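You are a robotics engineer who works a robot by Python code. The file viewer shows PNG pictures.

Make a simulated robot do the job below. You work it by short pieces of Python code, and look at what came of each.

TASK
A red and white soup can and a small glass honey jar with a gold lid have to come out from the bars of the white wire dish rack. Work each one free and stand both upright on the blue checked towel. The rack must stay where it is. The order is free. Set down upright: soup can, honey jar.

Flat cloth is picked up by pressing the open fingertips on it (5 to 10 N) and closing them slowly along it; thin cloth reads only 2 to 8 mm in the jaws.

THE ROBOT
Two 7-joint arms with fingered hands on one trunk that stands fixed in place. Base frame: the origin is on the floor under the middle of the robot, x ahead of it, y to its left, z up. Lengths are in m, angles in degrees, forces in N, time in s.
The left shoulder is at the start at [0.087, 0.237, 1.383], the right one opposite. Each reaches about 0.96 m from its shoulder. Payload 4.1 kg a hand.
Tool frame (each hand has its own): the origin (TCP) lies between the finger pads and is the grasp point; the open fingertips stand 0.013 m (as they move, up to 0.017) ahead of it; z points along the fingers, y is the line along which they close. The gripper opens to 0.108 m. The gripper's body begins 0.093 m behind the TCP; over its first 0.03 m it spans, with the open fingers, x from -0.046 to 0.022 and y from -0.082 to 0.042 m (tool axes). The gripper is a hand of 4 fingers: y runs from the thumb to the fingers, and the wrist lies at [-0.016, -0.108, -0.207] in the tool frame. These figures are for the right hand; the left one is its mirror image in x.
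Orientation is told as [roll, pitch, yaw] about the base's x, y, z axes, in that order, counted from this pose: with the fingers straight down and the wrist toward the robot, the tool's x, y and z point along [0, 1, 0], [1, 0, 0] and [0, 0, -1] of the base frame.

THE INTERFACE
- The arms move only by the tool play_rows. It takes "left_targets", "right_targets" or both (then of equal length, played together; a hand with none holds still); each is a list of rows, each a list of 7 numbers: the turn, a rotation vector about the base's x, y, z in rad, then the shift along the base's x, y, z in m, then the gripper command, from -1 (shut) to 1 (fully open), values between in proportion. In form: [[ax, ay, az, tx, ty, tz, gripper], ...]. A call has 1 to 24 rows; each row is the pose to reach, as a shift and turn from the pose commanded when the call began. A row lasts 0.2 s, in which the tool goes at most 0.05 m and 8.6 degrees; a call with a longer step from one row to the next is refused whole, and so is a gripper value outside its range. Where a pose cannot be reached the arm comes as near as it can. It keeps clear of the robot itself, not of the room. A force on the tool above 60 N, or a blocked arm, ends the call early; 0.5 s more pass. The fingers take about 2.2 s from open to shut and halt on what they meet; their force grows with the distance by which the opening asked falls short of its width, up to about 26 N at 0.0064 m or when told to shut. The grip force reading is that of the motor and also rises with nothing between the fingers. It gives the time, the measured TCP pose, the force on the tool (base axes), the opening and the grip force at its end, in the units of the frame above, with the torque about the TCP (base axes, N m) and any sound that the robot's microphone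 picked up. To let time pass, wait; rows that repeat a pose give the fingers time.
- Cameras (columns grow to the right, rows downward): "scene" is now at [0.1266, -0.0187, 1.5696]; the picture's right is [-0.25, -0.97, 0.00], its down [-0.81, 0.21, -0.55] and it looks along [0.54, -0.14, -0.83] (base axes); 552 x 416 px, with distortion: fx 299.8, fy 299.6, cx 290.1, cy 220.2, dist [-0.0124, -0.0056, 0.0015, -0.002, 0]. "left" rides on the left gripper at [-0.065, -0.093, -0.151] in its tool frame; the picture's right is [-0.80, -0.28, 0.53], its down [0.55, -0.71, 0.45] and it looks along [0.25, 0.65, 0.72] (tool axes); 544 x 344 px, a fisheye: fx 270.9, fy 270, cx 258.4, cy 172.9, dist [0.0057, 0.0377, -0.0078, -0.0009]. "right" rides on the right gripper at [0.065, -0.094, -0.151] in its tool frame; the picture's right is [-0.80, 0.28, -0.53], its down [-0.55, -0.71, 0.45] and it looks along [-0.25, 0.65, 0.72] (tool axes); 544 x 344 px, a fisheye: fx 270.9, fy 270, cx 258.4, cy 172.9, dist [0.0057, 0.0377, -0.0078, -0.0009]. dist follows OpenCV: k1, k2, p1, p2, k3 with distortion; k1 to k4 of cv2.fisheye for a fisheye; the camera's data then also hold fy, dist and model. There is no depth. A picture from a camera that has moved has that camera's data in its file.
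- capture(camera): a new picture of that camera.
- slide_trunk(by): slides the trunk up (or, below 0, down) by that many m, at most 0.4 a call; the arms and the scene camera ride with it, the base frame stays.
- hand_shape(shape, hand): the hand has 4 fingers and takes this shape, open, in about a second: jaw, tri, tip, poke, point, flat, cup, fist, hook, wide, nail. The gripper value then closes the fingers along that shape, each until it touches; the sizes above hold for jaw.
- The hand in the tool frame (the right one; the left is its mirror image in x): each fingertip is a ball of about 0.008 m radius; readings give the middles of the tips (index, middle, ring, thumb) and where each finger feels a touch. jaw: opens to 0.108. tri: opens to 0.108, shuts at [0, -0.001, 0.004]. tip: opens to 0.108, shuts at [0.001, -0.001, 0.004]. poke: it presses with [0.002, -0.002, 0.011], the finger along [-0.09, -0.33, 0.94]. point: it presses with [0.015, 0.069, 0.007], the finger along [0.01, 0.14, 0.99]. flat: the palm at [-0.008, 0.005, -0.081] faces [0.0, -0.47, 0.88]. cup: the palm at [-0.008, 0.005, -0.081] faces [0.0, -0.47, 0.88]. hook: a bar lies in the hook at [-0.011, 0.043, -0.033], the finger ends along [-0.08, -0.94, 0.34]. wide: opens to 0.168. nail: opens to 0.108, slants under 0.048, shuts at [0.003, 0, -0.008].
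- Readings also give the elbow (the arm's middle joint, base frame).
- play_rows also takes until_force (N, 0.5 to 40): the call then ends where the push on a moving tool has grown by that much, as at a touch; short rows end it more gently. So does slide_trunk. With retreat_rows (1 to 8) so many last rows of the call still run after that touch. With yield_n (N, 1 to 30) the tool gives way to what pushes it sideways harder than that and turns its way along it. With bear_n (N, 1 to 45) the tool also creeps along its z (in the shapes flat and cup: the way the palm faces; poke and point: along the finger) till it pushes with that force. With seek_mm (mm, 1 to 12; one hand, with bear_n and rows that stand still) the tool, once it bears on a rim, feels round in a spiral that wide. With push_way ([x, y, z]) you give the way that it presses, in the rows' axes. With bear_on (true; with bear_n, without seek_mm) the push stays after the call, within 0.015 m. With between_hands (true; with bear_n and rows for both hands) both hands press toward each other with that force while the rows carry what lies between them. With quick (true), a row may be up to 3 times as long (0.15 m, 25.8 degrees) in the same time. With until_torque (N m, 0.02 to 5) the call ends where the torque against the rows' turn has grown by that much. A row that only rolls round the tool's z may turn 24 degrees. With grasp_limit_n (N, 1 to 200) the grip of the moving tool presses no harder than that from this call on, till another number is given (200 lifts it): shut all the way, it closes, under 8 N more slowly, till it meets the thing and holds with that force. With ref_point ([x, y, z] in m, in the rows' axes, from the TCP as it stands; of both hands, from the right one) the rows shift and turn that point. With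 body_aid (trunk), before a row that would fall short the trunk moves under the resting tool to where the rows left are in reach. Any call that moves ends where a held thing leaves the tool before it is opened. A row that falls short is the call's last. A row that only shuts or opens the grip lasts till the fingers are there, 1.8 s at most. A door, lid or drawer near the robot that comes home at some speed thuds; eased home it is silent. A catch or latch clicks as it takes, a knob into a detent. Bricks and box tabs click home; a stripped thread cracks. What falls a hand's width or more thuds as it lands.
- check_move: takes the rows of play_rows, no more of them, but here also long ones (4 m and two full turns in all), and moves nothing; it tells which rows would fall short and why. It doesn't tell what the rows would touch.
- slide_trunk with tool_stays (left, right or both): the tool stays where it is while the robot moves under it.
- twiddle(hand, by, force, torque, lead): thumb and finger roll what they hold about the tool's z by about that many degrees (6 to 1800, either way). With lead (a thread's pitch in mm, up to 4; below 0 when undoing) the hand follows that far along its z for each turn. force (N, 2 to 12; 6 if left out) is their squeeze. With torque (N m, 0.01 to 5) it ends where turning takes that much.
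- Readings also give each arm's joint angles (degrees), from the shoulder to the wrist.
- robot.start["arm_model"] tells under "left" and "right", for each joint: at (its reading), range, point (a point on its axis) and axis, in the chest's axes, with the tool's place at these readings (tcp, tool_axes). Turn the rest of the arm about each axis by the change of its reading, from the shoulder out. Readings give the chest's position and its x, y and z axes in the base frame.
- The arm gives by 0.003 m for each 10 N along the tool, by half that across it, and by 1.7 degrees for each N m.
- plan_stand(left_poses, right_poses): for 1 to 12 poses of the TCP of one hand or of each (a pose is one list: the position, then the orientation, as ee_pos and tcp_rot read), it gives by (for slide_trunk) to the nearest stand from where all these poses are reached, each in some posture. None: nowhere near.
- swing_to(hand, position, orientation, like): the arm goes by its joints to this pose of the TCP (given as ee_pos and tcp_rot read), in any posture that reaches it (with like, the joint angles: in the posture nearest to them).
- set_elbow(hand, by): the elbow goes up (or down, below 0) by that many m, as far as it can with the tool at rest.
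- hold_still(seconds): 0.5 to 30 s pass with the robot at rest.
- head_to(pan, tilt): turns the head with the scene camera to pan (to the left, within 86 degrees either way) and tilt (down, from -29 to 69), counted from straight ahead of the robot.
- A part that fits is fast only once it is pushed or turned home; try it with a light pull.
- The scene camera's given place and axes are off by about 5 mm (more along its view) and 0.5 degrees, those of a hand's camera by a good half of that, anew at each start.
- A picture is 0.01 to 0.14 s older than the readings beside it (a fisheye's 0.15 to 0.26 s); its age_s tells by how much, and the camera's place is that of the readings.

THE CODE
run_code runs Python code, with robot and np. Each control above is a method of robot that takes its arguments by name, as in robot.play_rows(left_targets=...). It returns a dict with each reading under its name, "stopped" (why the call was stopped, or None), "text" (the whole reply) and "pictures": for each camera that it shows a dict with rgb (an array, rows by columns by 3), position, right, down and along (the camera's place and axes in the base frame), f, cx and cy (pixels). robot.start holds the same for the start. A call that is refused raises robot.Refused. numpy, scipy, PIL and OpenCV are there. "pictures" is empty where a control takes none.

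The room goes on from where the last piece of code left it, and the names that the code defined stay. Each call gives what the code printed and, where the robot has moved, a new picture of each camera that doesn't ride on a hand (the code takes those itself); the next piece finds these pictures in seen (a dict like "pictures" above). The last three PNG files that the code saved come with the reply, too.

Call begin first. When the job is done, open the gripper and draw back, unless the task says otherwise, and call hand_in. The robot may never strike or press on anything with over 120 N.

Request:
begin()

```text
The code runs in /workdir/runs/start0.
clock: 0.0
left_ee_pos: [0.6645, 0.1981, 1.2158]
left_tcp_rot: [0.0, 0.1, 0.1]
left_wrist_force: [0.0, 0.2, -0.5]
left_ft_torque: [0.0, 0.0, -0.01]
left_grip_width: 0.1079
left_gripper_force: 0.0
left_shape: jaw
left_fingertips: [[-0.0086, 0.0609, 0.0036], [0.0102, 0.0619, 0.004], [0.0282, 0.0613, -0.0002], [0.0078, -0.0603, 0.0013]]
left_joint angles: [52.4, 45.2, -35.0, 118.0, 42.7, -100.3, 58.6]
left_elbow: [0.3765, 0.449, 1.2494]
right_ee_pos: [0.5471, -0.3945, 1.186]
right_tcp_rot: [0.0, 0.1, -0.1]
right_wrist_force: [-0.8, -0.5, -1.3]
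right_ft_torque: [0.02, 0.0, -0.01]
right_grip_width: 0.1078
right_gripper_force: 0.1
right_shape: jaw
right_fingertips: [[0.0082, 0.0602, 0.0037], [-0.0104, 0.0617, 0.0041], [-0.0286, 0.0626, -0.0003], [-0.0067, -0.0613, 0.0018]]
right_joint angles: [21.9, 40.7, 7.5, 132.1, 41.6, -111.3, 27.6]
right_elbow: [0.2357, -0.4822, 1.1241]
trunk travel left (down, up): [-0.882, 0.058]
chest position: [0.006, -0.0004, 1.3739]
chest axes: [[1.0, 0.0004, -0.0039], [-0.0004, 1.0, 0.0005], [0.0039, -0.0005, 1.0]]
head pan, tilt: [-14.3, 56.2]
at 0 s; pictures: scene
```

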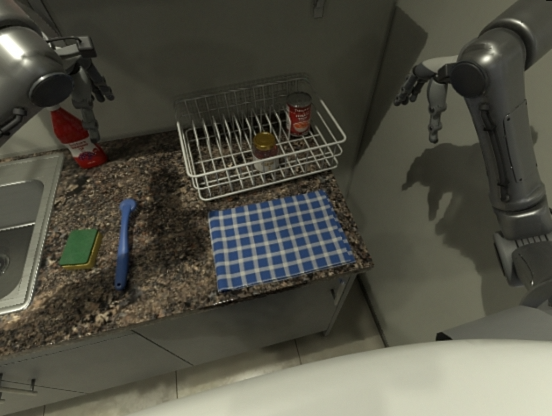

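```python
import numpy as np, cv2, json
from PIL import Image
print(robot.start.keys())
print(robot.start['arm_model'])
def save(p,name,scale=2,crop=None):
    im=Image.fromarray(p['rgb'])
    if crop: im=im.crop(crop)
    im=im.resize((int(im.width*scale),int(im.height*scale)),Image.LANCZOS); im.save(name)
s0=robot.start['pictures']['scene']
print({k:v for k,v in s0.items() if k!='rgb'})
save(s0,'s0.png',5,(160,55,380,300))
rr=robot.capture(camera='right'); print(rr.keys()); 
r0=rr['pictures']['right']; print({k:v for k,v in r0.items() if k!='rgb'})
l0=robot.capture(camera='left')['pictures']['left']
save(r0,'r0.png');save(l0,'l0.png')
```

```text
dict_keys(['stopped', 'text', 'clock', 'left_ee_pos', 'left_tcp_rot', 'left_wrist_force', 'left_ft_torque', 'left_grip_width', 'left_gripper_force', 'left_shape', 'left_fingertips', 'left_joint angles', 'left_elbow', 'right_ee_pos', 'right_tcp_rot', 'right_wrist_force', 'right_ft_torque', 'right_grip_width', 'right_gripper_force', 'right_shape', 'right_fingertips', 'right_joint angles', 'right_elbow', 'trunk travel left (down, up)', 'chest position', 'chest axes', 'head pan, tilt', 'pictures', 'arm_model'])
{'left': {'at': [52.38, 45.2, -35.02, 118.0, 42.73, -100.33, 58.58], 'range': [[-66.0, 170.0], [-23.0, 147.0], [-147.0, 147.0], [2.0, 144.0], [-164.0, 164.0], [-115.0, 115.0], [-172.0, 172.0]], 'point': [[0.0647, 0.1663, 0.0005], [0.0819, 0.2374, 0.0086], [0.1624, 0.3072, -0.0343], [0.3726, 0.4503, -0.1245], [0.4344, 0.3694, -0.0823], [0.5459, 0.2151, 0.0535], [0.5792, 0.2151, 0.0097]], 'axis': [[0.0011, -0.9555, -0.295], [0.6075, -0.2337, 0.7592], [-0.7008, -0.6077, 0.3737], [-0.0423, -0.4874, -0.8721], [-0.2998, 0.8389, -0.4543], [-0.6778, -0.5224, -0.5174], [-0.6067, -0.0001, 0.7949]], 'slides': [False, False, False, False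, False, False, False], 'tcp': [0.6554, 0.1989, -0.1528], 'tool_axes': [[-0.001, 1.0, -0.0007], [1.0, 0.001, 0.0061], [0.0061, -0.0007, -1.0]]}, 'right': {'at': [21.88, 40.7, 7.47, 132.11, 41.63, -111.29, 27.58], 'range': [[-66.0, 170.0], [-23.0, 147.0], [-147.0, 147.0], [2.0, 144.0], [-164.0, 164.0], [-115.0, 115.0], [-172.0, 172.0]], 'point': [[0.0647, -0.165, 0.0006], [0.0728, -0.2381, 0.0022], [0.1123, -0.3108, -0.0774], [0.233, -0.4801, -0.2495], [0.3061, -0.4491, -0.173], [0.428, -0.41, 0.0225], [0.4614, -0.41, -0.0212]], 'axis': [[-0.0011, -0.9552, 0.296], [-0.9266, -0.1103, -0.3595], [0.3444, -0.6329, -0.6934], [-0.2702, -0.7742, 0.5724], [0.4361, 0.4316, 0.7896], [0.3683, -0.8862, 0.2811], [0.6067, 0.0, -0.7949]], 'slides': [False, False, False, False, False, False, False], 'tcp': [0.5375, -0.3938, -0.1838], 'tool_axes': [[-0.0003, 1.0, -0.0002], [1.0, 0.0003, 0.0061], [0.0061, -0.0002, -1.0]]}}
{'position': array([ 0.1266, -0.0187,  1.5696]), 'right': array([-2.466e-01, -9.691e-01,  5.000e-04]), 'down': array([-0.8073,  0.2052, -0.5534]), 'along': array([ 0.5362, -0.1368, -0.8329]), 'f': 299.8, 'cx': 290.1, 'cy': 220.2, 'fy': 299.6, 'dist': array([-0.0124, -0.0056,  0.0015, -0.002 ,  0.    ]), 'model': 'radial', 'age_s': 0.124}
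dict_keys(['stopped', 'text', 'taken', 'pictures'])
{'position': array([ 0.4536, -0.3289,  1.3369]), 'right': array([ 0.2847, -0.7974,  0.532 ]), 'down': array([-0.7055, -0.55  , -0.4469]), 'along': array([ 0.6489, -0.2482, -0.7193]), 'f': 270.9, 'cx': 258.4, 'cy': 172.9, 'fy': 270.0, 'dist': array([ 0.0057,  0.0377, -0.0078, -0.0009]), 'model': 'fisheye', 'age_s': 0.245}
at 0 s; pictures: s0.png, r0.png, l0.png
```

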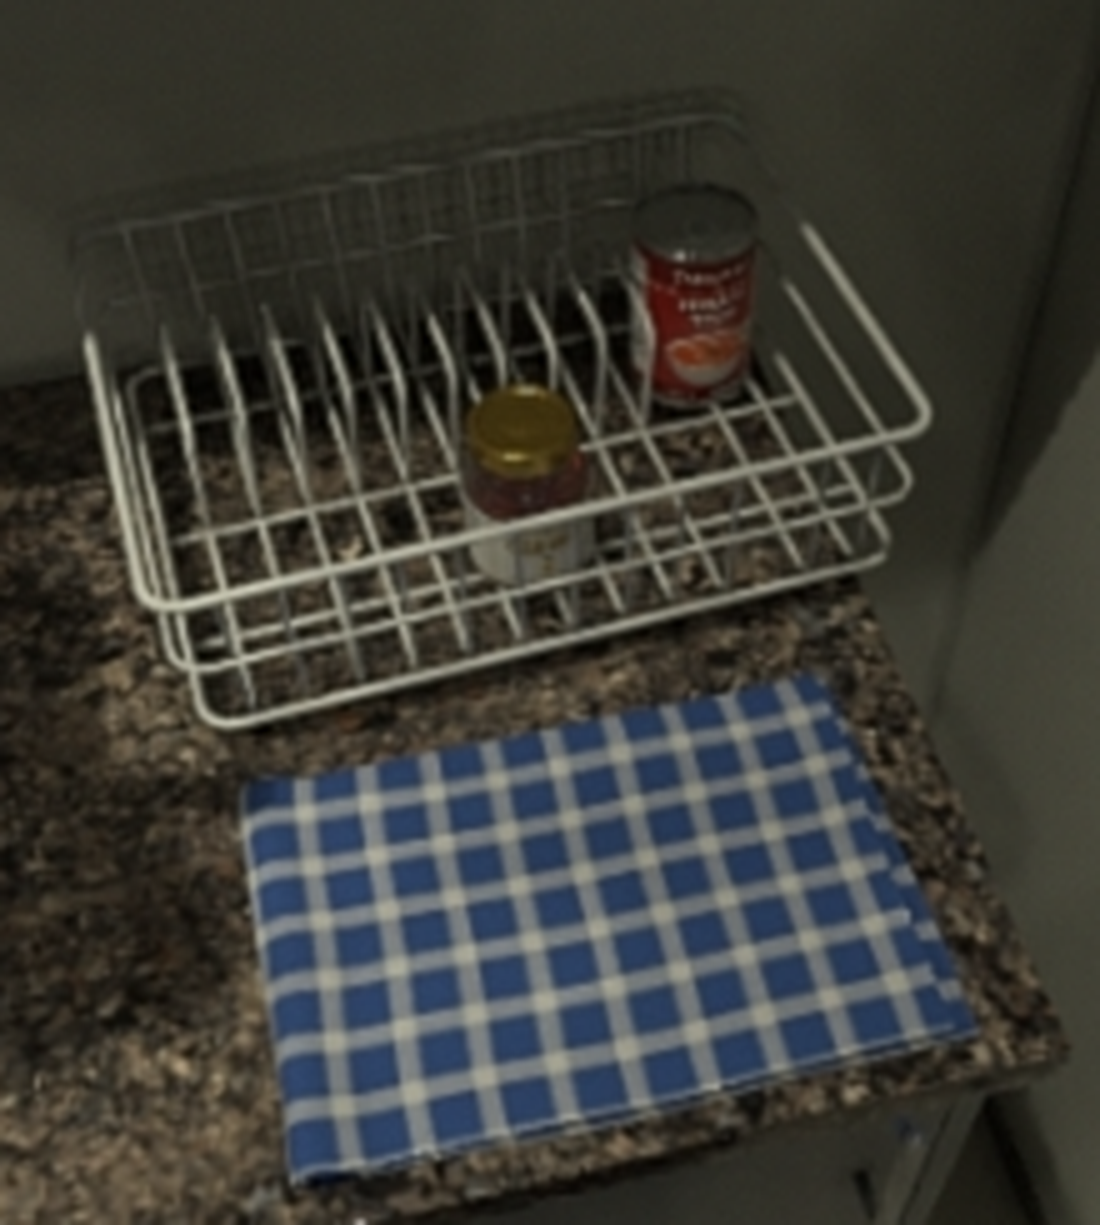

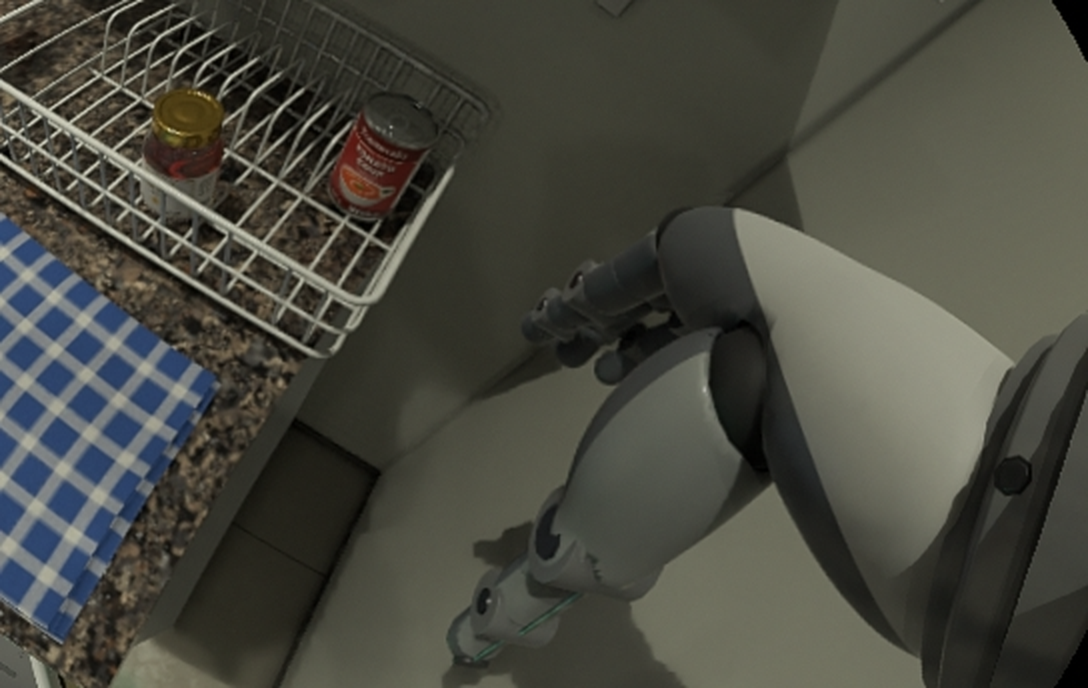

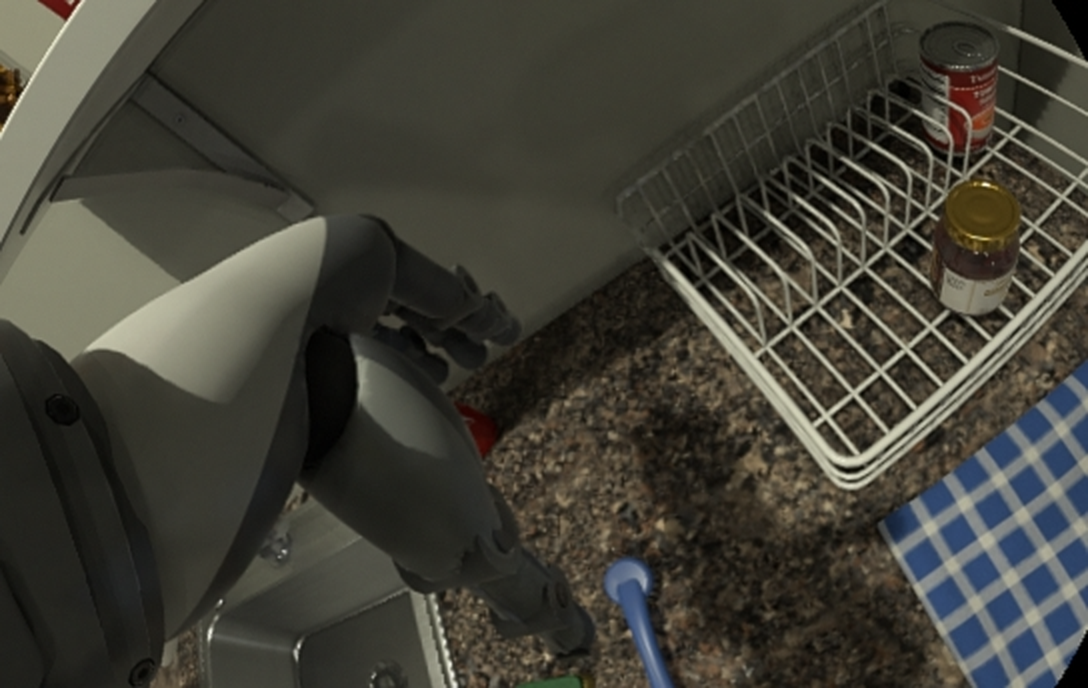

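```python
def KD(p):
    return np.array([[p['f'],0,p['cx']],[0,p.get('fy',p['f']),p['cy']],[0,0,1.]]),np.array(p['dist'],float)
def Rc(p):
    R=np.array([p['right'],p['down'],p['along']],float)
    u,s,vt=np.linalg.svd(R); return u@vt
def ray(p,u,v):
    K,D=KD(p); pt=np.array([[[u,v]]],float)
    n=cv2.fisheye.undistortPoints(pt,K,D) if p['model']=='fisheye' else cv2.undistortPoints(pt,K,D)
    d=Rc(p).T@np.array([n[0,0,0],n[0,0,1],1.]); return np.array(p['position'],float),d/np.linalg.norm(d)
def proj(p,P):
    K,D=KD(p); P=np.atleast_2d(np.array(P,float)); X=(P-p['position'])@Rc(p).T
    if p['model']=='fisheye': uv,_=cv2.fisheye.projectPoints(X.reshape(-1,1,3),np.zeros(3),np.zeros(3),K,D)
    else: uv,_=cv2.projectPoints(X.reshape(-1,1,3),np.zeros(3),np.zeros(3),K,D)
    return uv.reshape(-1,2)
def tri(obs):
    A=np.zeros((3,3));b=np.zeros(3);rs=[]
    for p,u,v in obs:
        o,d=ray(p,u,v);M=np.eye(3)-np.outer(d,d);A+=M;b+=M@o;rs.append((o,M))
    X=np.linalg.solve(A,b);return X.round(4),[round(float(np.linalg.norm(M@(X-o))),4) for o,M in rs]
def onz(p,u,v,z):
    o,d=ray(p,u,v);return (o+d*(z-o[2])/d[2]).round(4)
S=lambda x,y:(s0,160+(x+.5)/5-.5,55+(y+.5)/5-.5)
H=lambda p,x,y,s=2:(p,(x+.5)/s-.5,(y+.5)/s-.5)
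print('jar lid',tri([S(523,421),H(r0,188,111),H(l0,983,207)]))
print('can top',tri([S(694,222),H(r0,400,119),H(l0,958,45)]))
print('towel far right',tri([S(820,676),H(r0,219,379)]))
print('towel near right',tri([S(975,1030),H(r0,63,641)]))
print('towel far left',tri([S(243,785),H(l0,880,524)]))
print('rack top front right',tri([S(924,425),H(r0,370,300)]))
print('rack top front left',tri([S(152,601),H(l0,850,464)]))
print('rack low front right',tri([S(882,557),H(r0,326,354)]))
print('rack low front left',tri([S(213,719),H(l0,850,486)]))
print('rack top back right',tri([S(730,117),H(r0,483,112)]))
print('rack top back left',tri([S(80,243),H(l0,622,200)]))
r=robot.head_to(pan=-12,tilt=20); print(r['text'])
s1=robot.capture(camera='scene')['pictures']['scene']; save(s1,'s1.png')
```

```text
jar lid (array([ 0.7334, -0.1081,  1.0357]), [0.0043, 0.0026, 0.0026])
can top (array([ 0.8674, -0.2388,  1.0426]), [0.006, 0.004, 0.0032])
towel far right (array([ 0.6269, -0.2465,  0.9078]), [0.0028, 0.0028])
towel near right (array([ 0.3935, -0.2534,  0.9124]), [0.0059, 0.0059])
towel far left (array([0.616 , 0.0749, 0.9327]), [0.0016, 0.0016])
rack top front right (array([ 0.703 , -0.3193,  1.0122]), [0.0016, 0.0016])
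rack top front left (array([0.6421, 0.0873, 1.0501]), [0.0023, 0.0023])
rack low front right (array([ 0.7039, -0.3102,  0.9099]), [0.0029, 0.0029])
rack low front left (array([0.6499, 0.0821, 0.9499]), [0.0029, 0.0029])
rack top back right (array([ 1.0033, -0.2942,  1.0212]), [0.0004, 0.0004])
rack top back left (array([0.9138, 0.1062, 1.0616]), [0.004, 0.004])
clock: 1.4
left_ee_pos: [0.664, 0.1977, 1.2159]
left_tcp_rot: [0.0, 0.1, 0.1]
left_wrist_force: [0.3, 0.2, 0.2]
left_ft_torque: [-0.02, 0.02, 0.0]
left_grip_width: 0.1079
left_gripper_force: 0.0
left_shape: jaw
left_fingertips: [[-0.0086, 0.0609, 0.0036], [0.0102, 0.0619, 0.004], [0.0282, 0.0613, -0.0002], [0.0078, -0.0603, 0.0013]]
left_joint angles: [52.4, 45.2, -35.0, 118.1, 42.8, -100.4, 58.6]
left_elbow: [0.3757, 0.4504, 1.2484]
right_ee_pos: [0.5465, -0.3953, 1.1853]
right_tcp_rot: [0.1, 0.2, -0.1]
right_wrist_force: [-0.8, 0.2, -0.8]
right_ft_torque: [-0.01, -0.01, 0.02]
right_grip_width: 0.1078
right_gripper_force: 0.1
right_shape: jaw
right_fingertips: [[0.0082, 0.0602, 0.0037], [-0.0104, 0.0617, 0.0041], [-0.0286, 0.0626, -0.0003], [-0.0067, -0.0613, 0.0018]]
right_joint angles: [21.9, 40.7, 7.5, 132.0, 41.7, -111.3, 27.5]
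right_elbow: [0.2357, -0.4822, 1.1241]
trunk travel left (down, up): [-0.882, 0.058]
chest position: [0.006, -0.0004, 1.3739]
chest axes: [[1.0, 0.0, -0.0039], [0.0, 1.0, 0.0005], [0.0039, -0.0005, 1.0]]
head pan, tilt: [-12.1, 20.1]
at 1 s; pictures: scene, s1.png
```

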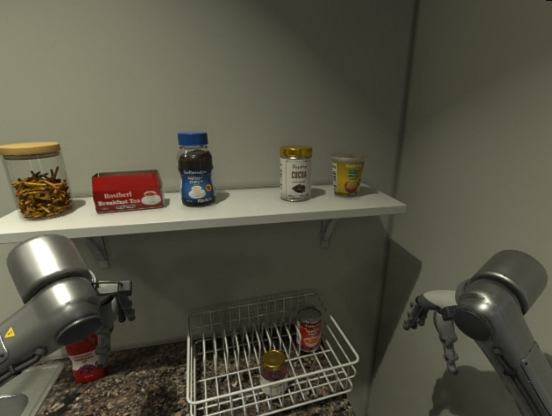

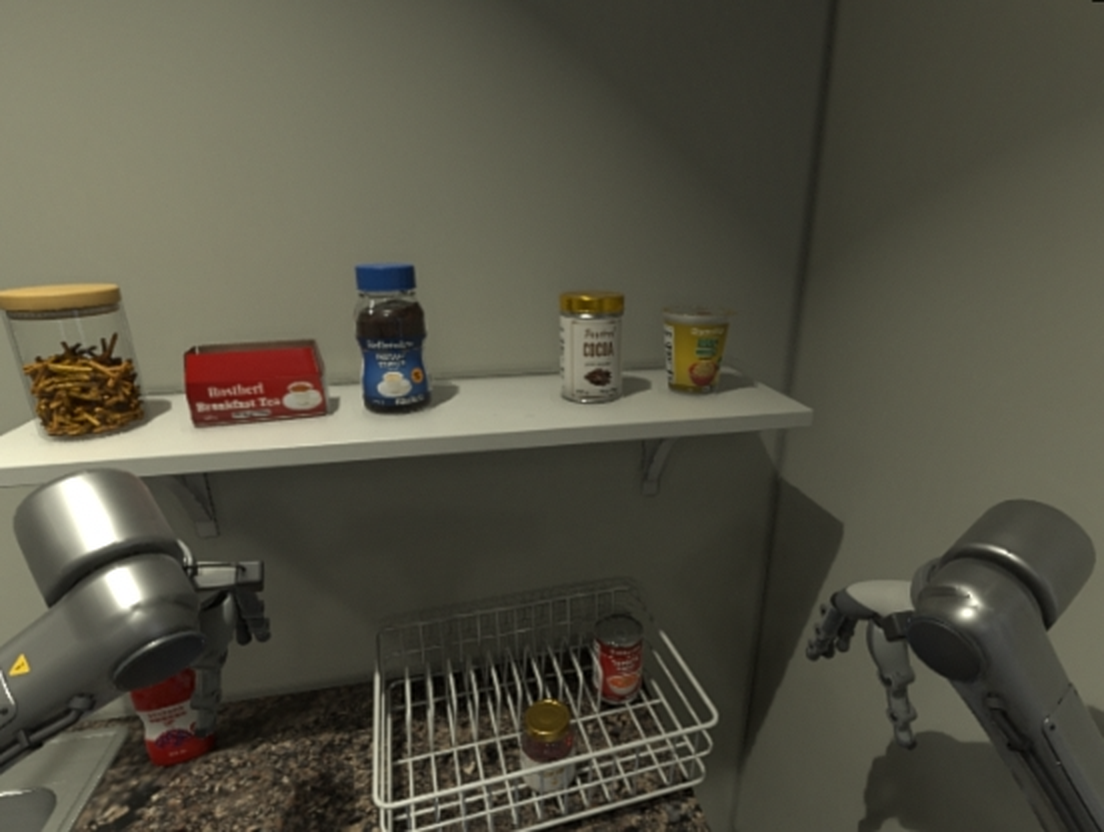

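```python
print('floor corner',onz(*H(r0,378,472),0), onz(*H(r0,280,685),0), onz(*H(r0,297,421),0))
print('s0 floor/wall', onz(s0,385,342,0),onz(s0,362,280,0))
for z in (0.90,0.915,0.93):
  print(z,'counter back',onz(s0,60,150,z),onz(s0,110,141,z),onz(s0,170,131,z),'front',onz(s0,0,356,z),onz(s0,220,298,z),onz(s0,373,265,z))
  print('towel',[onz(*S(*q),z) for q in [(243,785),(820,676),(975,1030),(295,1178)]])
  print('towel r',[onz(*H(r0,*q),z) for q in [(219,379),(63,641)]],'l',onz(*H(l0,880,524),z))
for xx in (0.75,0.8,0.85,0.9):
  o,d=ray(*H(s1,810,425)); print(xx,(o+d*(xx-o[0])/d[0]).round(3))
print('bracket bottom left',tri([H(s1,206,535),H(l0,303,215)]))
print('bracket bottom right',tri([H(s1,650,494),H(r0,618,15)]))
```

```text
floor corner [ 1.0075 -0.5605  0.    ] [ 0.406  -0.5694  0.    ] [ 1.0094 -0.3081  0.    ]
s0 floor/wall [ 0.3173 -0.555   0.    ] [ 0.6518 -0.5658  0.    ]
0.9 counter back [1.0024 0.5184 0.9   ] [1.0051 0.3647 0.9   ] [1.0056 0.1725 0.9   ] front [0.3775 0.541  0.9   ] [0.3901 0.0792 0.9   ] [ 0.3804 -0.2928  0.9   ]
towel [array([0.6402, 0.0811, 0.9   ]), array([ 0.6358, -0.2481,  0.9   ]), array([ 0.4026, -0.2534,  0.9   ]), array([0.4095, 0.0801, 0.9   ])]
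towel r [array([ 0.6275, -0.2467,  0.9   ]), array([ 0.3876, -0.2557,  0.9   ])] l [0.6199 0.069  0.9   ]
0.915 counter back [0.9828 0.5064 0.915 ] [0.9854 0.3561 0.915 ] [0.9859 0.1682 0.915 ] front [0.3719 0.5285 0.915 ] [0.3842 0.077  0.915 ] [ 0.3747 -0.2867  0.915 ]
towel [array([0.6287, 0.0789, 0.915 ]), array([ 0.6244, -0.243 ,  0.915 ]), array([ 0.3965, -0.2481,  0.915 ]), array([0.4031, 0.0778, 0.915 ])]
towel r [array([ 0.6215, -0.2495,  0.915 ]), array([ 0.3899, -0.2582,  0.915 ])] l [0.6184 0.071  0.915 ]
0.93 counter back [0.9632 0.4943 0.93  ] [0.9657 0.3475 0.93  ] [0.9662 0.1639 0.93  ] front [0.3663 0.5159 0.93  ] [0.3783 0.0748 0.93  ] [ 0.369  -0.2805  0.93  ]
towel [array([0.6172, 0.0767, 0.93  ]), array([ 0.613 , -0.2379,  0.93  ]), array([ 0.3903, -0.2429,  0.93  ]), array([0.3968, 0.0756, 0.93  ])]
towel r [array([ 0.6155, -0.2523,  0.93  ]), array([ 0.3921, -0.2607,  0.93  ])] l [0.6169 0.073  0.93  ]
0.75 [ 0.75  -0.428  1.397]
0.8 [ 0.8   -0.462  1.378]
0.85 [ 0.85  -0.496  1.359]
0.9 [ 0.9  -0.53  1.34]
bracket bottom left (array([1.0764, 0.3715, 1.1676]), [0.0044, 0.0044])
bracket bottom right (array([ 1.0394, -0.3383,  1.1895]), [0.0087, 0.0087])
at 1 s; pictures: none, as the robot has not moved
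```

```python
from scipy.spatial.transform import Rotation as Rot
R0=np.array([[0,1,0],[1,0,0],[0,0,-1.]]).T
def Rof(rpy): return Rot.from_euler('xyz',rpy,degrees=True).as_matrix()@R0
ST={'last':robot.start}
GR={'left':1.0,'right':1.0}
CMD={h:(np.array(robot.start[h+'_ee_pos']),np.array(robot.start[h+'_tcp_rot'])) for h in ('left','right')}
def brief(r,h='right'):
    print(h,'t',r['clock'],'stop',r['stopped'],'pos',r[h+'_ee_pos'],'rot',r[h+'_tcp_rot'],'F',r[h+'_wrist_force'],'T',r[h+'_ft_torque'],'w',r[h+'_grip_width'],'gf',r[h+'_gripper_force'])
    for ln in r['text'].split('\n'):
        k=ln.split(':')[0]
        if k.startswith(h) and ('touch' in k or 'feel' in k): print('  ',ln)
        elif not (k.startswith('left') or k.startswith('right') or k in('clock','chest position','chest axes','head pan, tilt','trunk travel left (down, up)')): print('  ',ln)
def mkrows(h,pos,rpy=None,grip=None,step=0.03,astep=5,n=None,frm=None):
    p0,r0_=frm if frm is not None else (np.array(ST['last'][h+'_ee_pos']),np.array(ST['last'][h+'_tcp_rot']))
    if rpy is None: rpy=r0_
    if grip is None: grip=GR[h]
    d=np.array(pos)-p0; rv=Rot.from_matrix(Rof(rpy)@Rof(r0_).T).as_rotvec()
    if n is None: n=int(max(1,np.ceil(np.linalg.norm(d)/step),np.ceil(np.degrees(np.linalg.norm(rv))/astep)))
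    assert n<=24,n
    return [[*(rv*(i/n)),*(d*(i/n)),grip] for i in range(1,n+1)]
def play(h,rows,quiet=False,**kw):
    rows=[[float(x) for x in r] for r in rows]
    r=robot.play_rows(**{h+'_targets':rows},**kw); ST['last']=r; GR[h]=rows[-1][6]
    if not quiet: brief(r,h)
    return r
def goto(h,pos,rpy=None,grip=None,step=0.03,astep=5,n=None,**kw):
    return play(h,mkrows(h,pos,rpy,grip,step,astep,n),**kw)
def chk(h,pos,rpy=None,**kw):
    rows=[[float(x) for x in r] for r in mkrows(h,pos,rpy,**kw)]
    r=robot.check_move(**{h+'_targets':rows}); print(r['text'])
def cap(c):
    return robot.capture(camera=c)['pictures'][c]
ST['last']=robot.head_to(pan=-14,tilt=45)
chk('right',[0.60,-0.24,1.13],[0,0,0])
```

```text
every row is in reach
right fingertips at the last pose, as now bent (base frame): [[0.66, -0.23, 1.128], [0.661, -0.249, 1.128], [0.661, -0.267, 1.132], [0.538, -0.246, 1.13]]
at 3 s; pictures: scene
```

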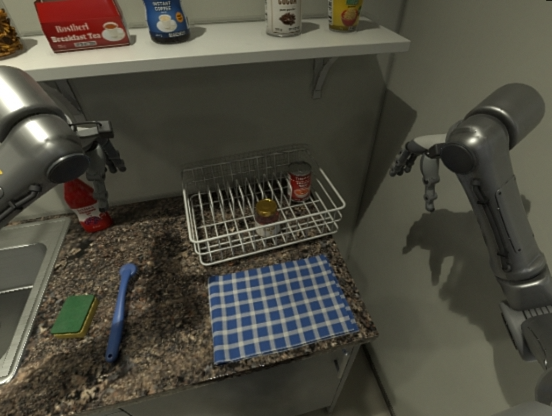

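```python
s2=seen['scene']
goto('right',[0.62,-0.27,1.12],[0,0,0],step=0.02)
robot.hold_still(seconds=0.5)
r1=cap('right'); save(r1,'r1.png')
goto('right',[0.66,-0.19,1.12],[0,-15,0],step=0.02)
robot.hold_still(seconds=0.5)
r2=cap('right'); save(r2,'r2.png')
```

```text
right t 3.9 stop stopped in row 4 (right hand): the arm was blocked; the commanded pose is now the measured one pos [0.5646, -0.3583, 1.1658] rot [-0.2, 0.7, 0.2] F [1.0, 1.0, -0.5] T [0.0, 0.02, -0.01] w 0.1078 gf 0.0
   the right forearm leant on something, up to 28 N
   stops so far: 1
   stopped in row 4 (right hand): the arm was blocked; the commanded pose is now the measured one
right t 5.1 stop stopped in row 2 (right hand): the arm was blocked; the commanded pose is now the measured one pos [0.5673, -0.3496, 1.1626] rot [0.0, 0.4, 0.1] F [0.0, 0.2, 0.0] T [0.0, 0.03, -0.01] w 0.1078 gf 0.0
   the right forearm leant on something, up to 52 N
   hardest press of base, trunk or arm so far: 46 N
   stops so far: 2
   stopped in row 2 (right hand): the arm was blocked; the commanded pose is now the measured one
at 6 s; hardest press of base, trunk or arm so far: 46 N; pictures: scene, r1.png, r2.png
```

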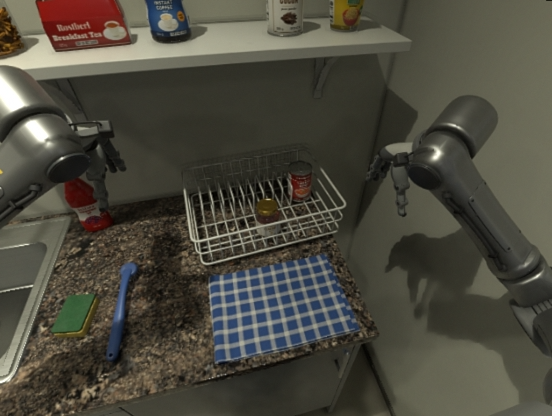

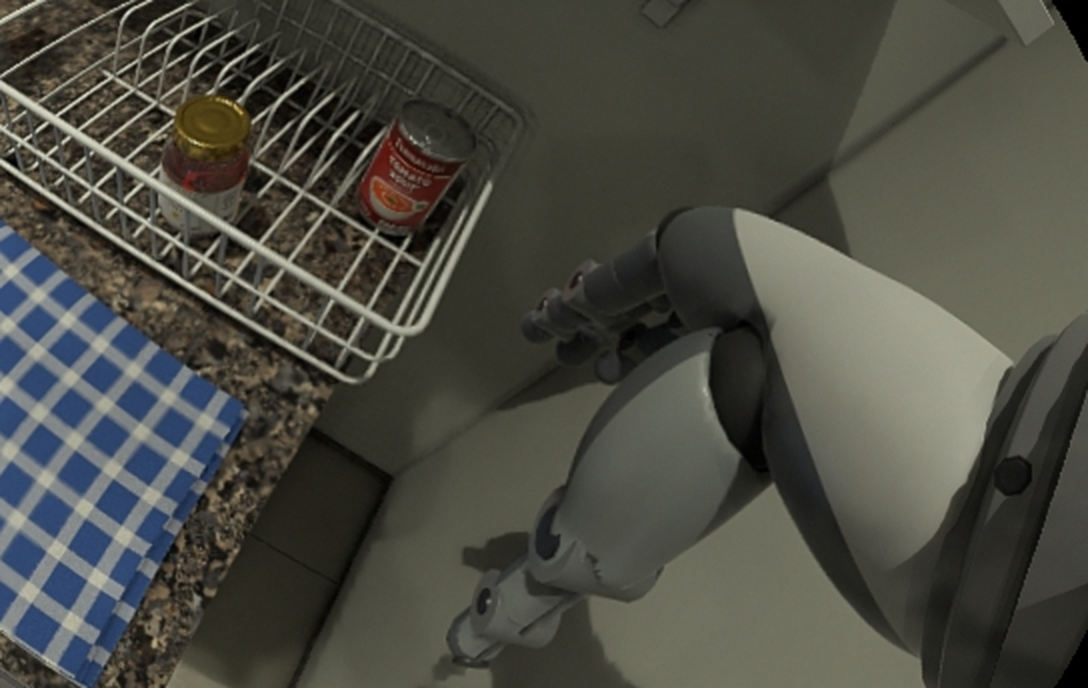

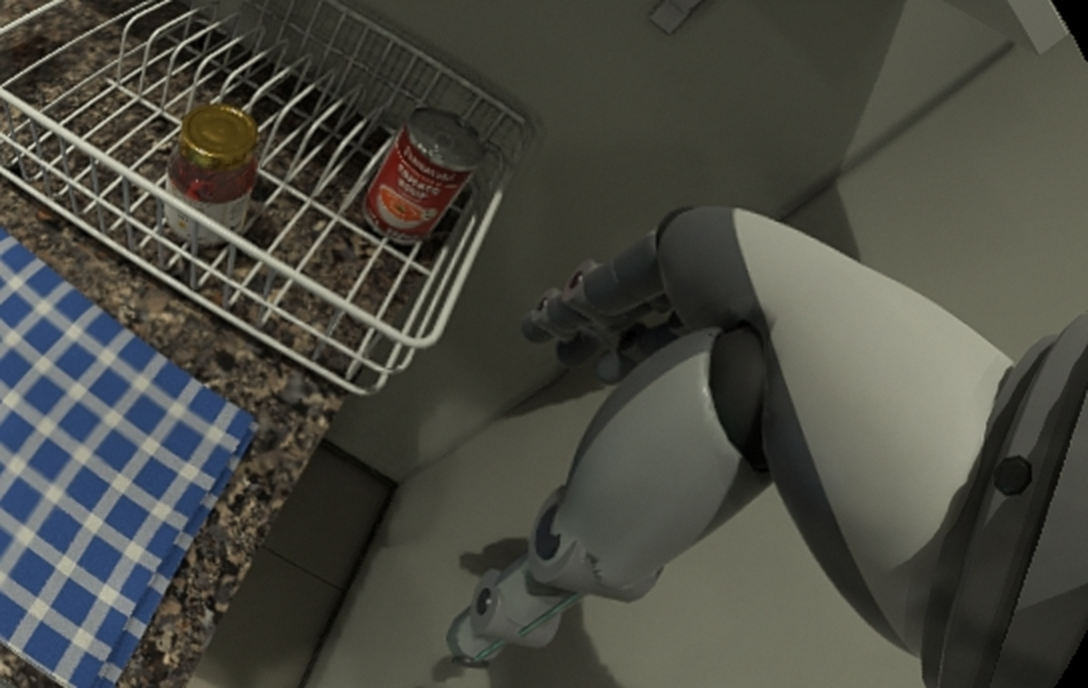

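```python
r=robot.head_to(pan=-65,tilt=45); ST['last']=r
print(r['text'])
s3=cap('scene'); save(s3,'s3.png')
```

```text
clock: 7.2
left_ee_pos: [0.6642, 0.2008, 1.2169]
left_tcp_rot: [-0.1, 0.1, 0.1]
left_wrist_force: [0.4, 0.5, 0.6]
left_ft_torque: [0.0, 0.03, 0.05]
left_grip_width: 0.1079
left_gripper_force: 0.2
left_shape: jaw
left_fingertips: [[-0.0086, 0.0609, 0.0036], [0.0102, 0.0619, 0.004], [0.0282, 0.0613, -0.0002], [0.0078, -0.0603, 0.0013]]
left_joint angles: [52.4, 45.2, -35.0, 118.1, 42.8, -100.5, 58.6]
left_elbow: [0.3799, 0.4489, 1.245]
right_ee_pos: [0.5672, -0.3495, 1.1627]
right_tcp_rot: [0.1, 0.4, 0.1]
right_wrist_force: [0.1, 0.0, 1.3]
right_ft_torque: [0.0, -0.02, -0.01]
right_grip_width: 0.1078
right_gripper_force: 0.0
right_shape: jaw
right_fingertips: [[0.0082, 0.0602, 0.0037], [-0.0104, 0.0617, 0.0041], [-0.0286, 0.0626, -0.0003], [-0.0067, -0.0613, 0.0018]]
right_joint angles: [22.7, 45.3, -5.0, 131.2, 40.3, -103.4, 37.3]
right_elbow: [0.2369, -0.4976, 1.1416]
the right forearm leant on something, up to 9 N
trunk travel left (down, up): [-0.88, 0.06]
chest position: [0.0043, 0.0018, 1.3743]
chest axes: [[1.0, 0.0, -0.0038], [0.0, 1.0, -0.0016], [0.0038, 0.0016, 1.0]]
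head pan, tilt: [-64.9, 45.1]
hardest press of base, trunk or arm so far: 46 N
stops so far: 2
at 7 s; hardest press of base, trunk or arm so far: 46 N; pictures: scene, s3.png
```

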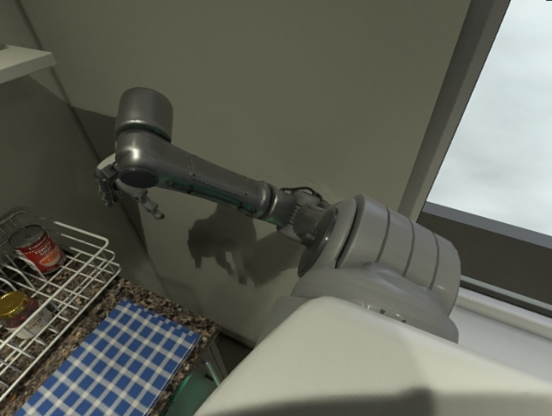

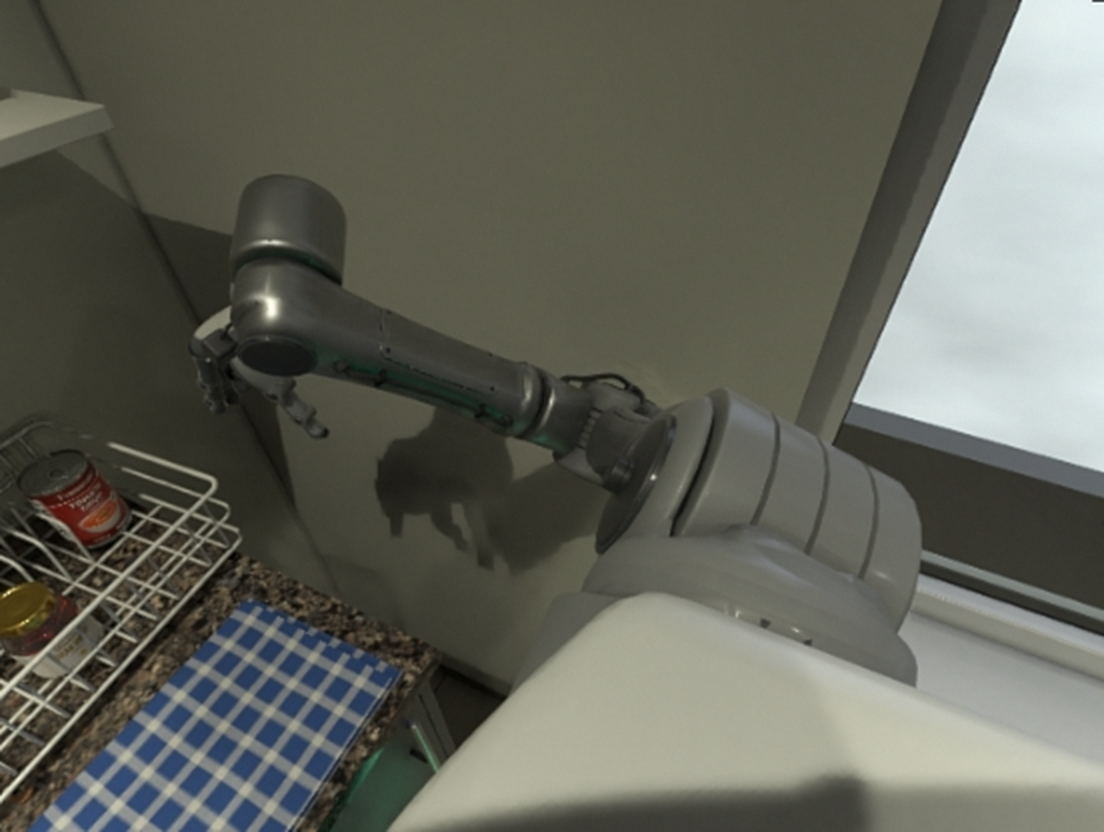

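```python
r=robot.set_elbow(hand='right',by=-0.025); ST['last']=r; brief(r); print(r['right_elbow'],r['right_joint angles'])
AM=robot.start['arm_model']
def fk(h,q,chest=None):
    m=AM[h]
    if chest is None: chest=(np.array(ST['last']['chest position']),np.array(ST['last']['chest axes']).T)
    R=np.eye(3);t=np.zeros(3);pts=[];axs=[]
    for i in range(7):
        p=np.array(m['point'][i]);a=np.array(m['axis'][i]);a=a/np.linalg.norm(a)
        pts.append(R@p+t);axs.append(R@a)
        Ri=Rot.from_rotvec(a*np.radians(q[i]-m['at'][i])).as_matrix()
        t=R@(p-Ri@p)+t;R=R@Ri
    tcp=R@np.array(m['tcp'])+t;TA=R@np.array(m['tool_axes']).T
    c,C=chest
    return C@tcp+c,C@TA,np.array(pts)@C.T+c,np.array(axs)@C.T
tcp,TA,pts,axs=fk('right',r['right_joint angles']);print(tcp,TA.round(3),pts.round(3))
```

```text
right t 8.2 stop None pos [0.5671, -0.3499, 1.1619] rot [0.3, 0.4, 0.1] F [-0.4, 0.2, -0.4] T [0.02, 0.0, 0.02] w 0.1078 gf 0.2
   the right forearm leant on something, up to 9 N
   hardest press of base, trunk or arm so far: 46 N
   stops so far: 2
[0.25, -0.4705, 1.119] [23.4, 39.4, -1.7, 130.9, 36.9, -108.0, 32.4]
[ 0.56367102 -0.35002069  1.16475667] [[-0.003  1.    -0.003]
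 [ 1.     0.003  0.005]
 [ 0.005 -0.003 -1.   ]] [[ 0.071 -0.165  1.374]
 [ 0.08  -0.238  1.376]
 [ 0.122 -0.308  1.295]
 [ 0.25  -0.468  1.119]
 [ 0.326 -0.426  1.187]
 [ 0.456 -0.367  1.372]
 [ 0.489 -0.367  1.328]]
at 8 s; hardest press of base, trunk or arm so far: 46 N; pictures: scene
```

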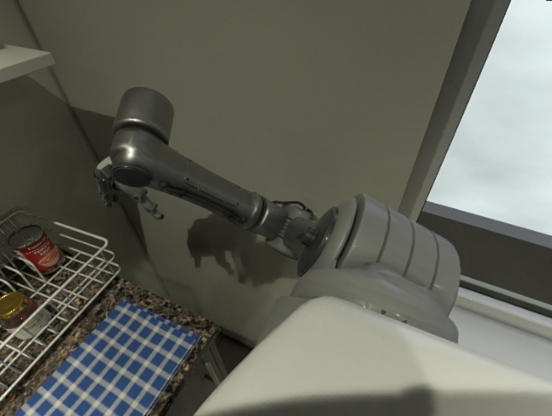

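```python
class Halt(Exception): pass
def bad(r): return r['stopped'] is not None or 'leant' in r['text']
r=robot.hold_still(seconds=0.5); ST['last']=r; brief(r)
if bad(r): raise Halt('still leaning')
def pose(h='right'): return np.array(ST['last'][h+'_ee_pos']),np.array(ST['last'][h+'_tcp_rot'])
def safe(pos,rpy=None,seg=0.025,aseg=6,ylim=-0.45,step=0.0125,verbose=True,**kw):
    h='right';p0,a0=pose(h)
    if rpy is None: rpy=a0
    pos=np.array(pos,float);rv=Rot.from_matrix(Rof(rpy)@Rof(a0).T).as_rotvec()
    n=int(max(1,np.ceil(np.linalg.norm(pos-p0)/seg),np.ceil(np.degrees(np.linalg.norm(rv))/aseg)))
    for i in range(1,n+1):
        if ST['last']['right_elbow'][1]<ylim:
            r=robot.set_elbow(hand='right',by=-0.02); ST['last']=r
            if verbose: print(' elbow down',r['right_elbow'],r['right_joint angles'])
            if bad(r): brief(r); raise Halt('elbow')
            if r['right_elbow'][1]<-0.472: raise Halt('elbow too far out')
        Ri=Rot.from_rotvec(rv*i/n).as_matrix()@Rof(a0)
        ai=Rot.from_matrix(Ri@R0.T).as_euler('xyz',degrees=True)
        r=goto(h,p0+(pos-p0)*i/n,ai,step=step,astep=3,quiet=True,**kw)
        if verbose: print(i,r['right_ee_pos'],r['right_tcp_rot'],'elbow',r['right_elbow'],r['right_joint angles'])
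        if bad(r): brief(r); raise Halt('stop')
    brief(r); return r
ST['last']=robot.head_to(pan=-20,tilt=45)
safe([0.63,-0.27,1.13],[0,-15,0])
robot.hold_still(seconds=0.5)
r3=cap('right'); save(r3,'r3.png')
```

```text
right t 8.7 stop None pos [0.5672, -0.3501, 1.1616] rot [0.3, 0.4, 0.1] F [-1.0, -0.7, -1.7] T [0.04, 0.01, -0.02] w 0.1078 gf 0.0
   hardest press of base, trunk or arm so far: 46 N
   stops so far: 2
 elbow down [0.255, -0.4386, 1.1022] [24.2, 33.7, 1.4, 130.3, 33.0, -111.7, 27.2]
1 [0.5782, -0.3356, 1.1569] [0.0, -3.1, 0.1] elbow [0.2497, -0.4432, 1.0982] [23.3, 34.8, -3.1, 130.9, 29.9, -106.3, 30.0]
2 [0.5926, -0.3158, 1.1488] [0.2, -5.4, -0.1] elbow [0.2554, -0.4323, 1.0926] [23.3, 33.1, -6.4, 129.9, 25.5, -102.9, 30.7]
3 [0.6058, -0.3024, 1.1427] [0.1, -8.9, 0.6] elbow [0.2524, -0.4214, 1.0861] [22.4, 31.8, -8.8, 129.2, 21.2, -98.0, 30.4]
4 [0.6164, -0.288, 1.1362] [0.0, -12.0, -0.2] elbow [0.2488, -0.4132, 1.0757] [22.1, 29.9, -11.5, 128.2, 16.1, -94.3, 31.4]
5 [0.6298, -0.2677, 1.1297] [0.0, -14.8, -0.2] elbow [0.2482, -0.399, 1.0728] [22.2, 28.0, -14.3, 126.4, 11.5, -90.6, 32.1]
right t 16.3 stop None pos [0.6298, -0.2677, 1.1297] rot [0.0, -14.8, -0.2] F [0.4, 0.0, -0.4] T [-0.01, 0.02, -0.01] w 0.1078 gf 0.1
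   hardest press of base, trunk or arm so far: 46 N
   stops so far: 2
at 17 s; hardest press of base, trunk or arm so far: 46 N; pictures: scene, r3.png
```

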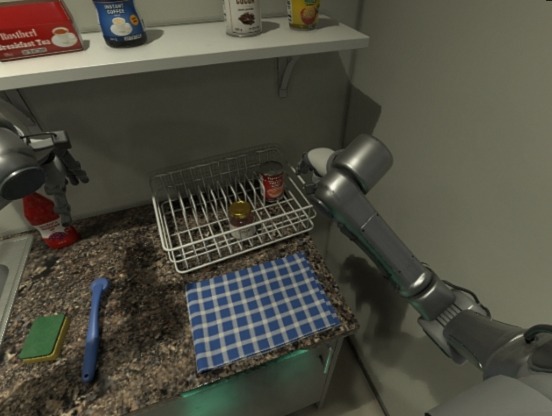

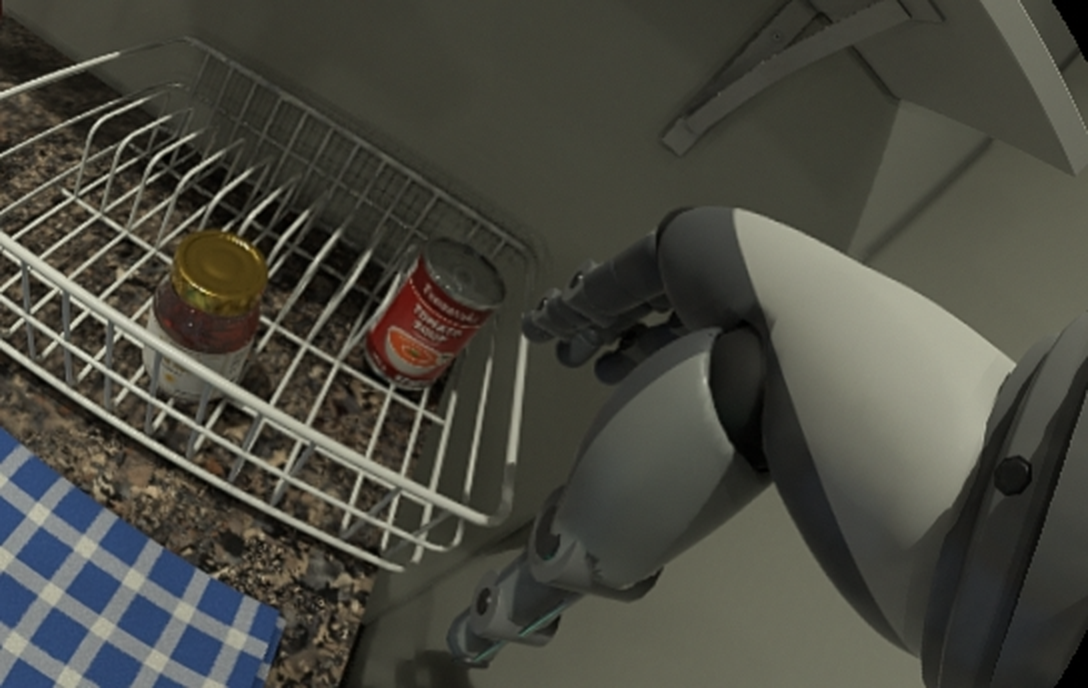

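```python
safe([0.64,-0.12,1.13],[0,-15,0],seg=0.04)
robot.hold_still(seconds=0.5)
r4=cap('right'); save(r4,'r4.png')
safe([0.76,-0.24,1.13],[0,-10,0],seg=0.04)
robot.hold_still(seconds=0.5)
r5=cap('right'); save(r5,'r5.png')
```

```text
1 [0.6326, -0.2322, 1.1301] [-0.1, -14.7, -0.2] elbow [0.2662, -0.3759, 1.0674] [24.3, 24.8, -18.6, 125.8, 7.2, -92.5, 34.3]
2 [0.6346, -0.1943, 1.1293] [0.3, -15.2, -0.2] elbow [0.2729, -0.3512, 1.0665] [26.1, 21.4, -22.7, 124.7, 2.9, -93.6, 36.3]
3 [0.6375, -0.1557, 1.1298] [-0.1, -15.0, 0.5] elbow [0.2872, -0.3268, 1.0653] [28.5, 18.1, -26.7, 122.5, -0.5, -95.1, 37.8]
4 [0.6402, -0.1211, 1.1318] [-0.1, -15.0, -0.1] elbow [0.2988, -0.3051, 1.071] [31.2, 15.3, -30.3, 120.2, -3.5, -96.8, 40.5]
right t 21.0 stop None pos [0.6402, -0.1211, 1.1318] rot [-0.1, -15.0, -0.1] F [0.3, 0.3, 0.9] T [-0.01, -0.01, 0.01] w 0.1078 gf 0.1
   hardest press of base, trunk or arm so far: 46 N
   stops so far: 2
1 [0.6643, -0.1449, 1.1311] [-0.1, -14.2, -0.2] elbow [0.3097, -0.3158, 1.076] [32.1, 17.3, -26.7, 117.1, 0.5, -94.1, 38.6]
2 [0.6878, -0.1688, 1.1309] [0.2, -12.9, -0.3] elbow [0.3179, -0.3268, 1.0861] [33.6, 19.1, -23.4, 113.5, 4.8, -92.1, 36.7]
3 [0.7115, -0.1914, 1.1294] [0.0, -11.9, -0.1] elbow [0.326, -0.3397, 1.098] [35.4, 20.8, -21.0, 109.1, 8.2, -89.7, 34.5]
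4 [0.7349, -0.2184, 1.1316] [0.0, -11.0, 0.1] elbow [0.3387, -0.3461, 1.1118] [37.2, 22.8, -18.5, 104.3, 12.1, -87.0, 32.0]
5 [0.7607, -0.2386, 1.1282] [-0.3, -9.9, 0.3] elbow [0.3483, -0.3534, 1.127] [39.5, 24.1, -17.3, 98.4, 14.9, -84.2, 29.7]
right t 27.2 stop None pos [0.7607, -0.2386, 1.1282] rot [-0.3, -9.9, 0.3] F [0.2, 0.2, 0.2] T [-0.02, -0.02, 0.0] w 0.1078 gf 0.1
   hardest press of base, trunk or arm so far: 46 N
   stops so far: 2
at 28 s; hardest press of base, trunk or arm so far: 46 N; pictures: scene, r4.png, r5.png
```

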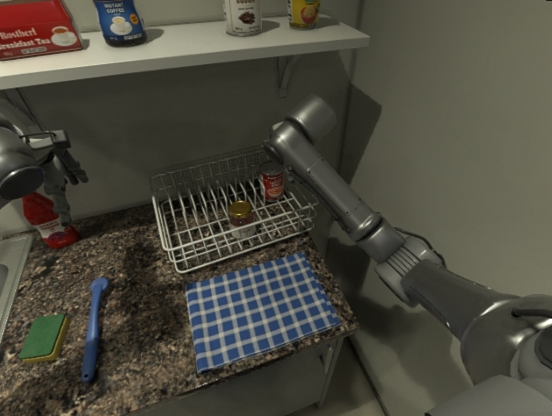

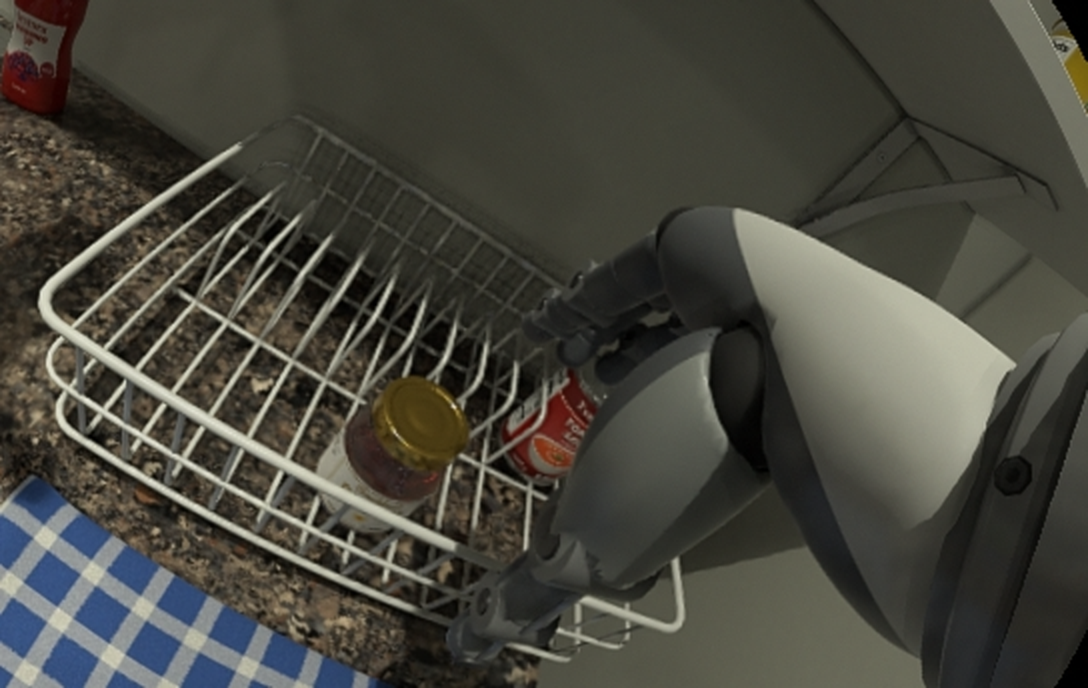

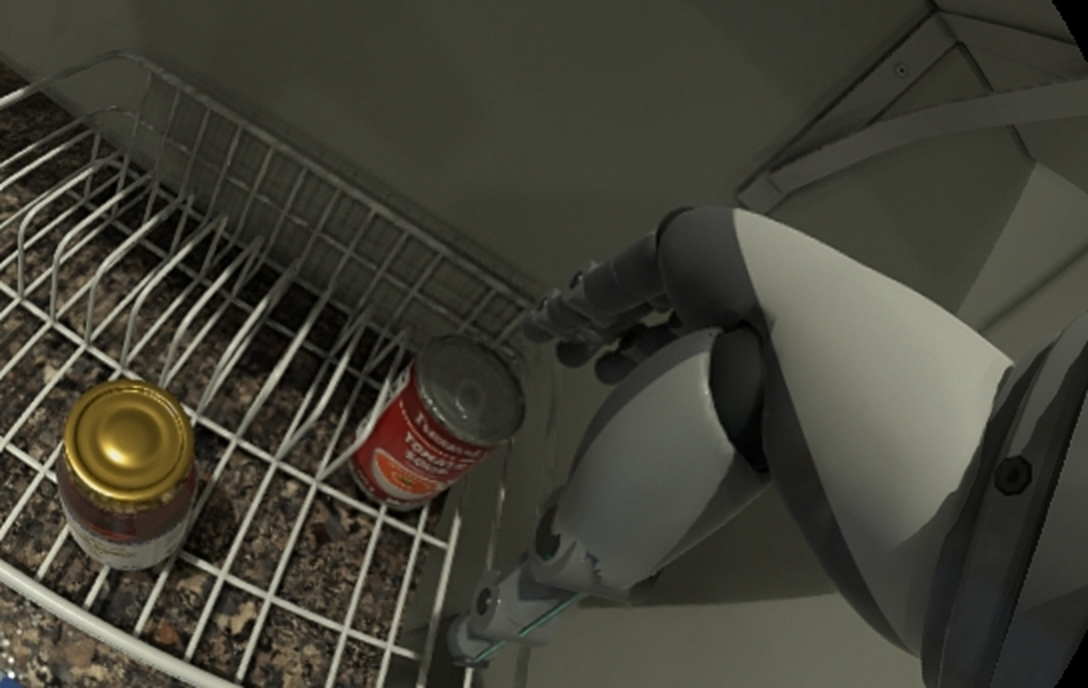

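```python
print('jar lid',tri([H(r0,188,111),H(r1,212,120),H(r3,220,262),H(r4,424,417),H(r5,129,433)]))
print('can top',tri([H(r0,400,119),H(r1,437,130),H(r3,463,274),H(r5,470,390)]))
print('shelf corner low',tri([H(r1,1027,43),H(r3,1076,174),H(s1,810,426),H(s3,110,127)]))
print('bracket bottom',tri([H(r3,679,154),H(r1,663,27),H(s1,650,494)]))
print('towel far right',tri([H(r0,219,379),H(r1,247,409),H(r3,285,617)]))
print('rack back left',tri([H(r3,190,39),H(r4,296,117),H(r5,120,54)]))
print('rack front right',tri([H(r0,370,300),H(r1,413,330),H(r3,497,520),H(r4,678,627)]))
from PIL import ImageDraw
def circ(c,r,z,n=48):
    t=np.linspace(0,2*np.pi,n);return np.c_[c[0]+r*np.cos(t),c[1]+r*np.sin(t),np.full(n,z)]
def overlay(p,curves,scale=3,crop=None,gain=1.0):
    a=np.clip(p['rgb'].astype(float)*gain,0,255).astype(np.uint8)
    im=Image.fromarray(a)
    if crop is None: crop=(0,0,im.width,im.height)
    im=im.crop(crop);im=im.resize((int(im.width*scale),int(im.height*scale)),Image.LANCZOS);d=ImageDraw.Draw(im)
    for c in curves:
        uv=(proj(p,c)-crop[:2]+.5)*scale-.5
        if len(uv)==1: x,y=uv[0]; d.ellipse((x-3,y-3,x+3,y+3),outline=(0,255,0))
        else: d.line([tuple(x) for x in uv],fill=(0,255,0),width=1)
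    return im
overlay(r5,[],4,(0,130,290,344),1.4).save('a.png')
overlay(r3,[],4,(50,90,290,290),1.4).save('b.png')
```

```text
jar lid (array([ 0.7337, -0.1097,  1.0337]), [0.001, 0.0008, 0.0006, 0.0017, 0.0003])
can top (array([ 0.8641, -0.2433,  1.0445]), [0.0009, 0.0009, 0.0009, 0.001])
shelf corner low (array([ 0.7536, -0.4402,  1.3934]), [0.0067, 0.0052, 0.008, 0.004])
bracket bottom (array([ 1.0157, -0.3388,  1.1991]), [0.0077, 0.0069, 0.0144])
towel far right (array([ 0.6163, -0.251 ,  0.9249]), [0.0012, 0.0008, 0.0005])
rack back left (array([0.9515, 0.1089, 1.0365]), [0.0036, 0.0018, 0.0024])
rack front right (array([ 0.6799, -0.3198,  1.0356]), [0.0028, 0.0014, 0.0011, 0.0029])
at 28 s; hardest press of base, trunk or arm so far: 46 N; pictures: a.png, b.png
```

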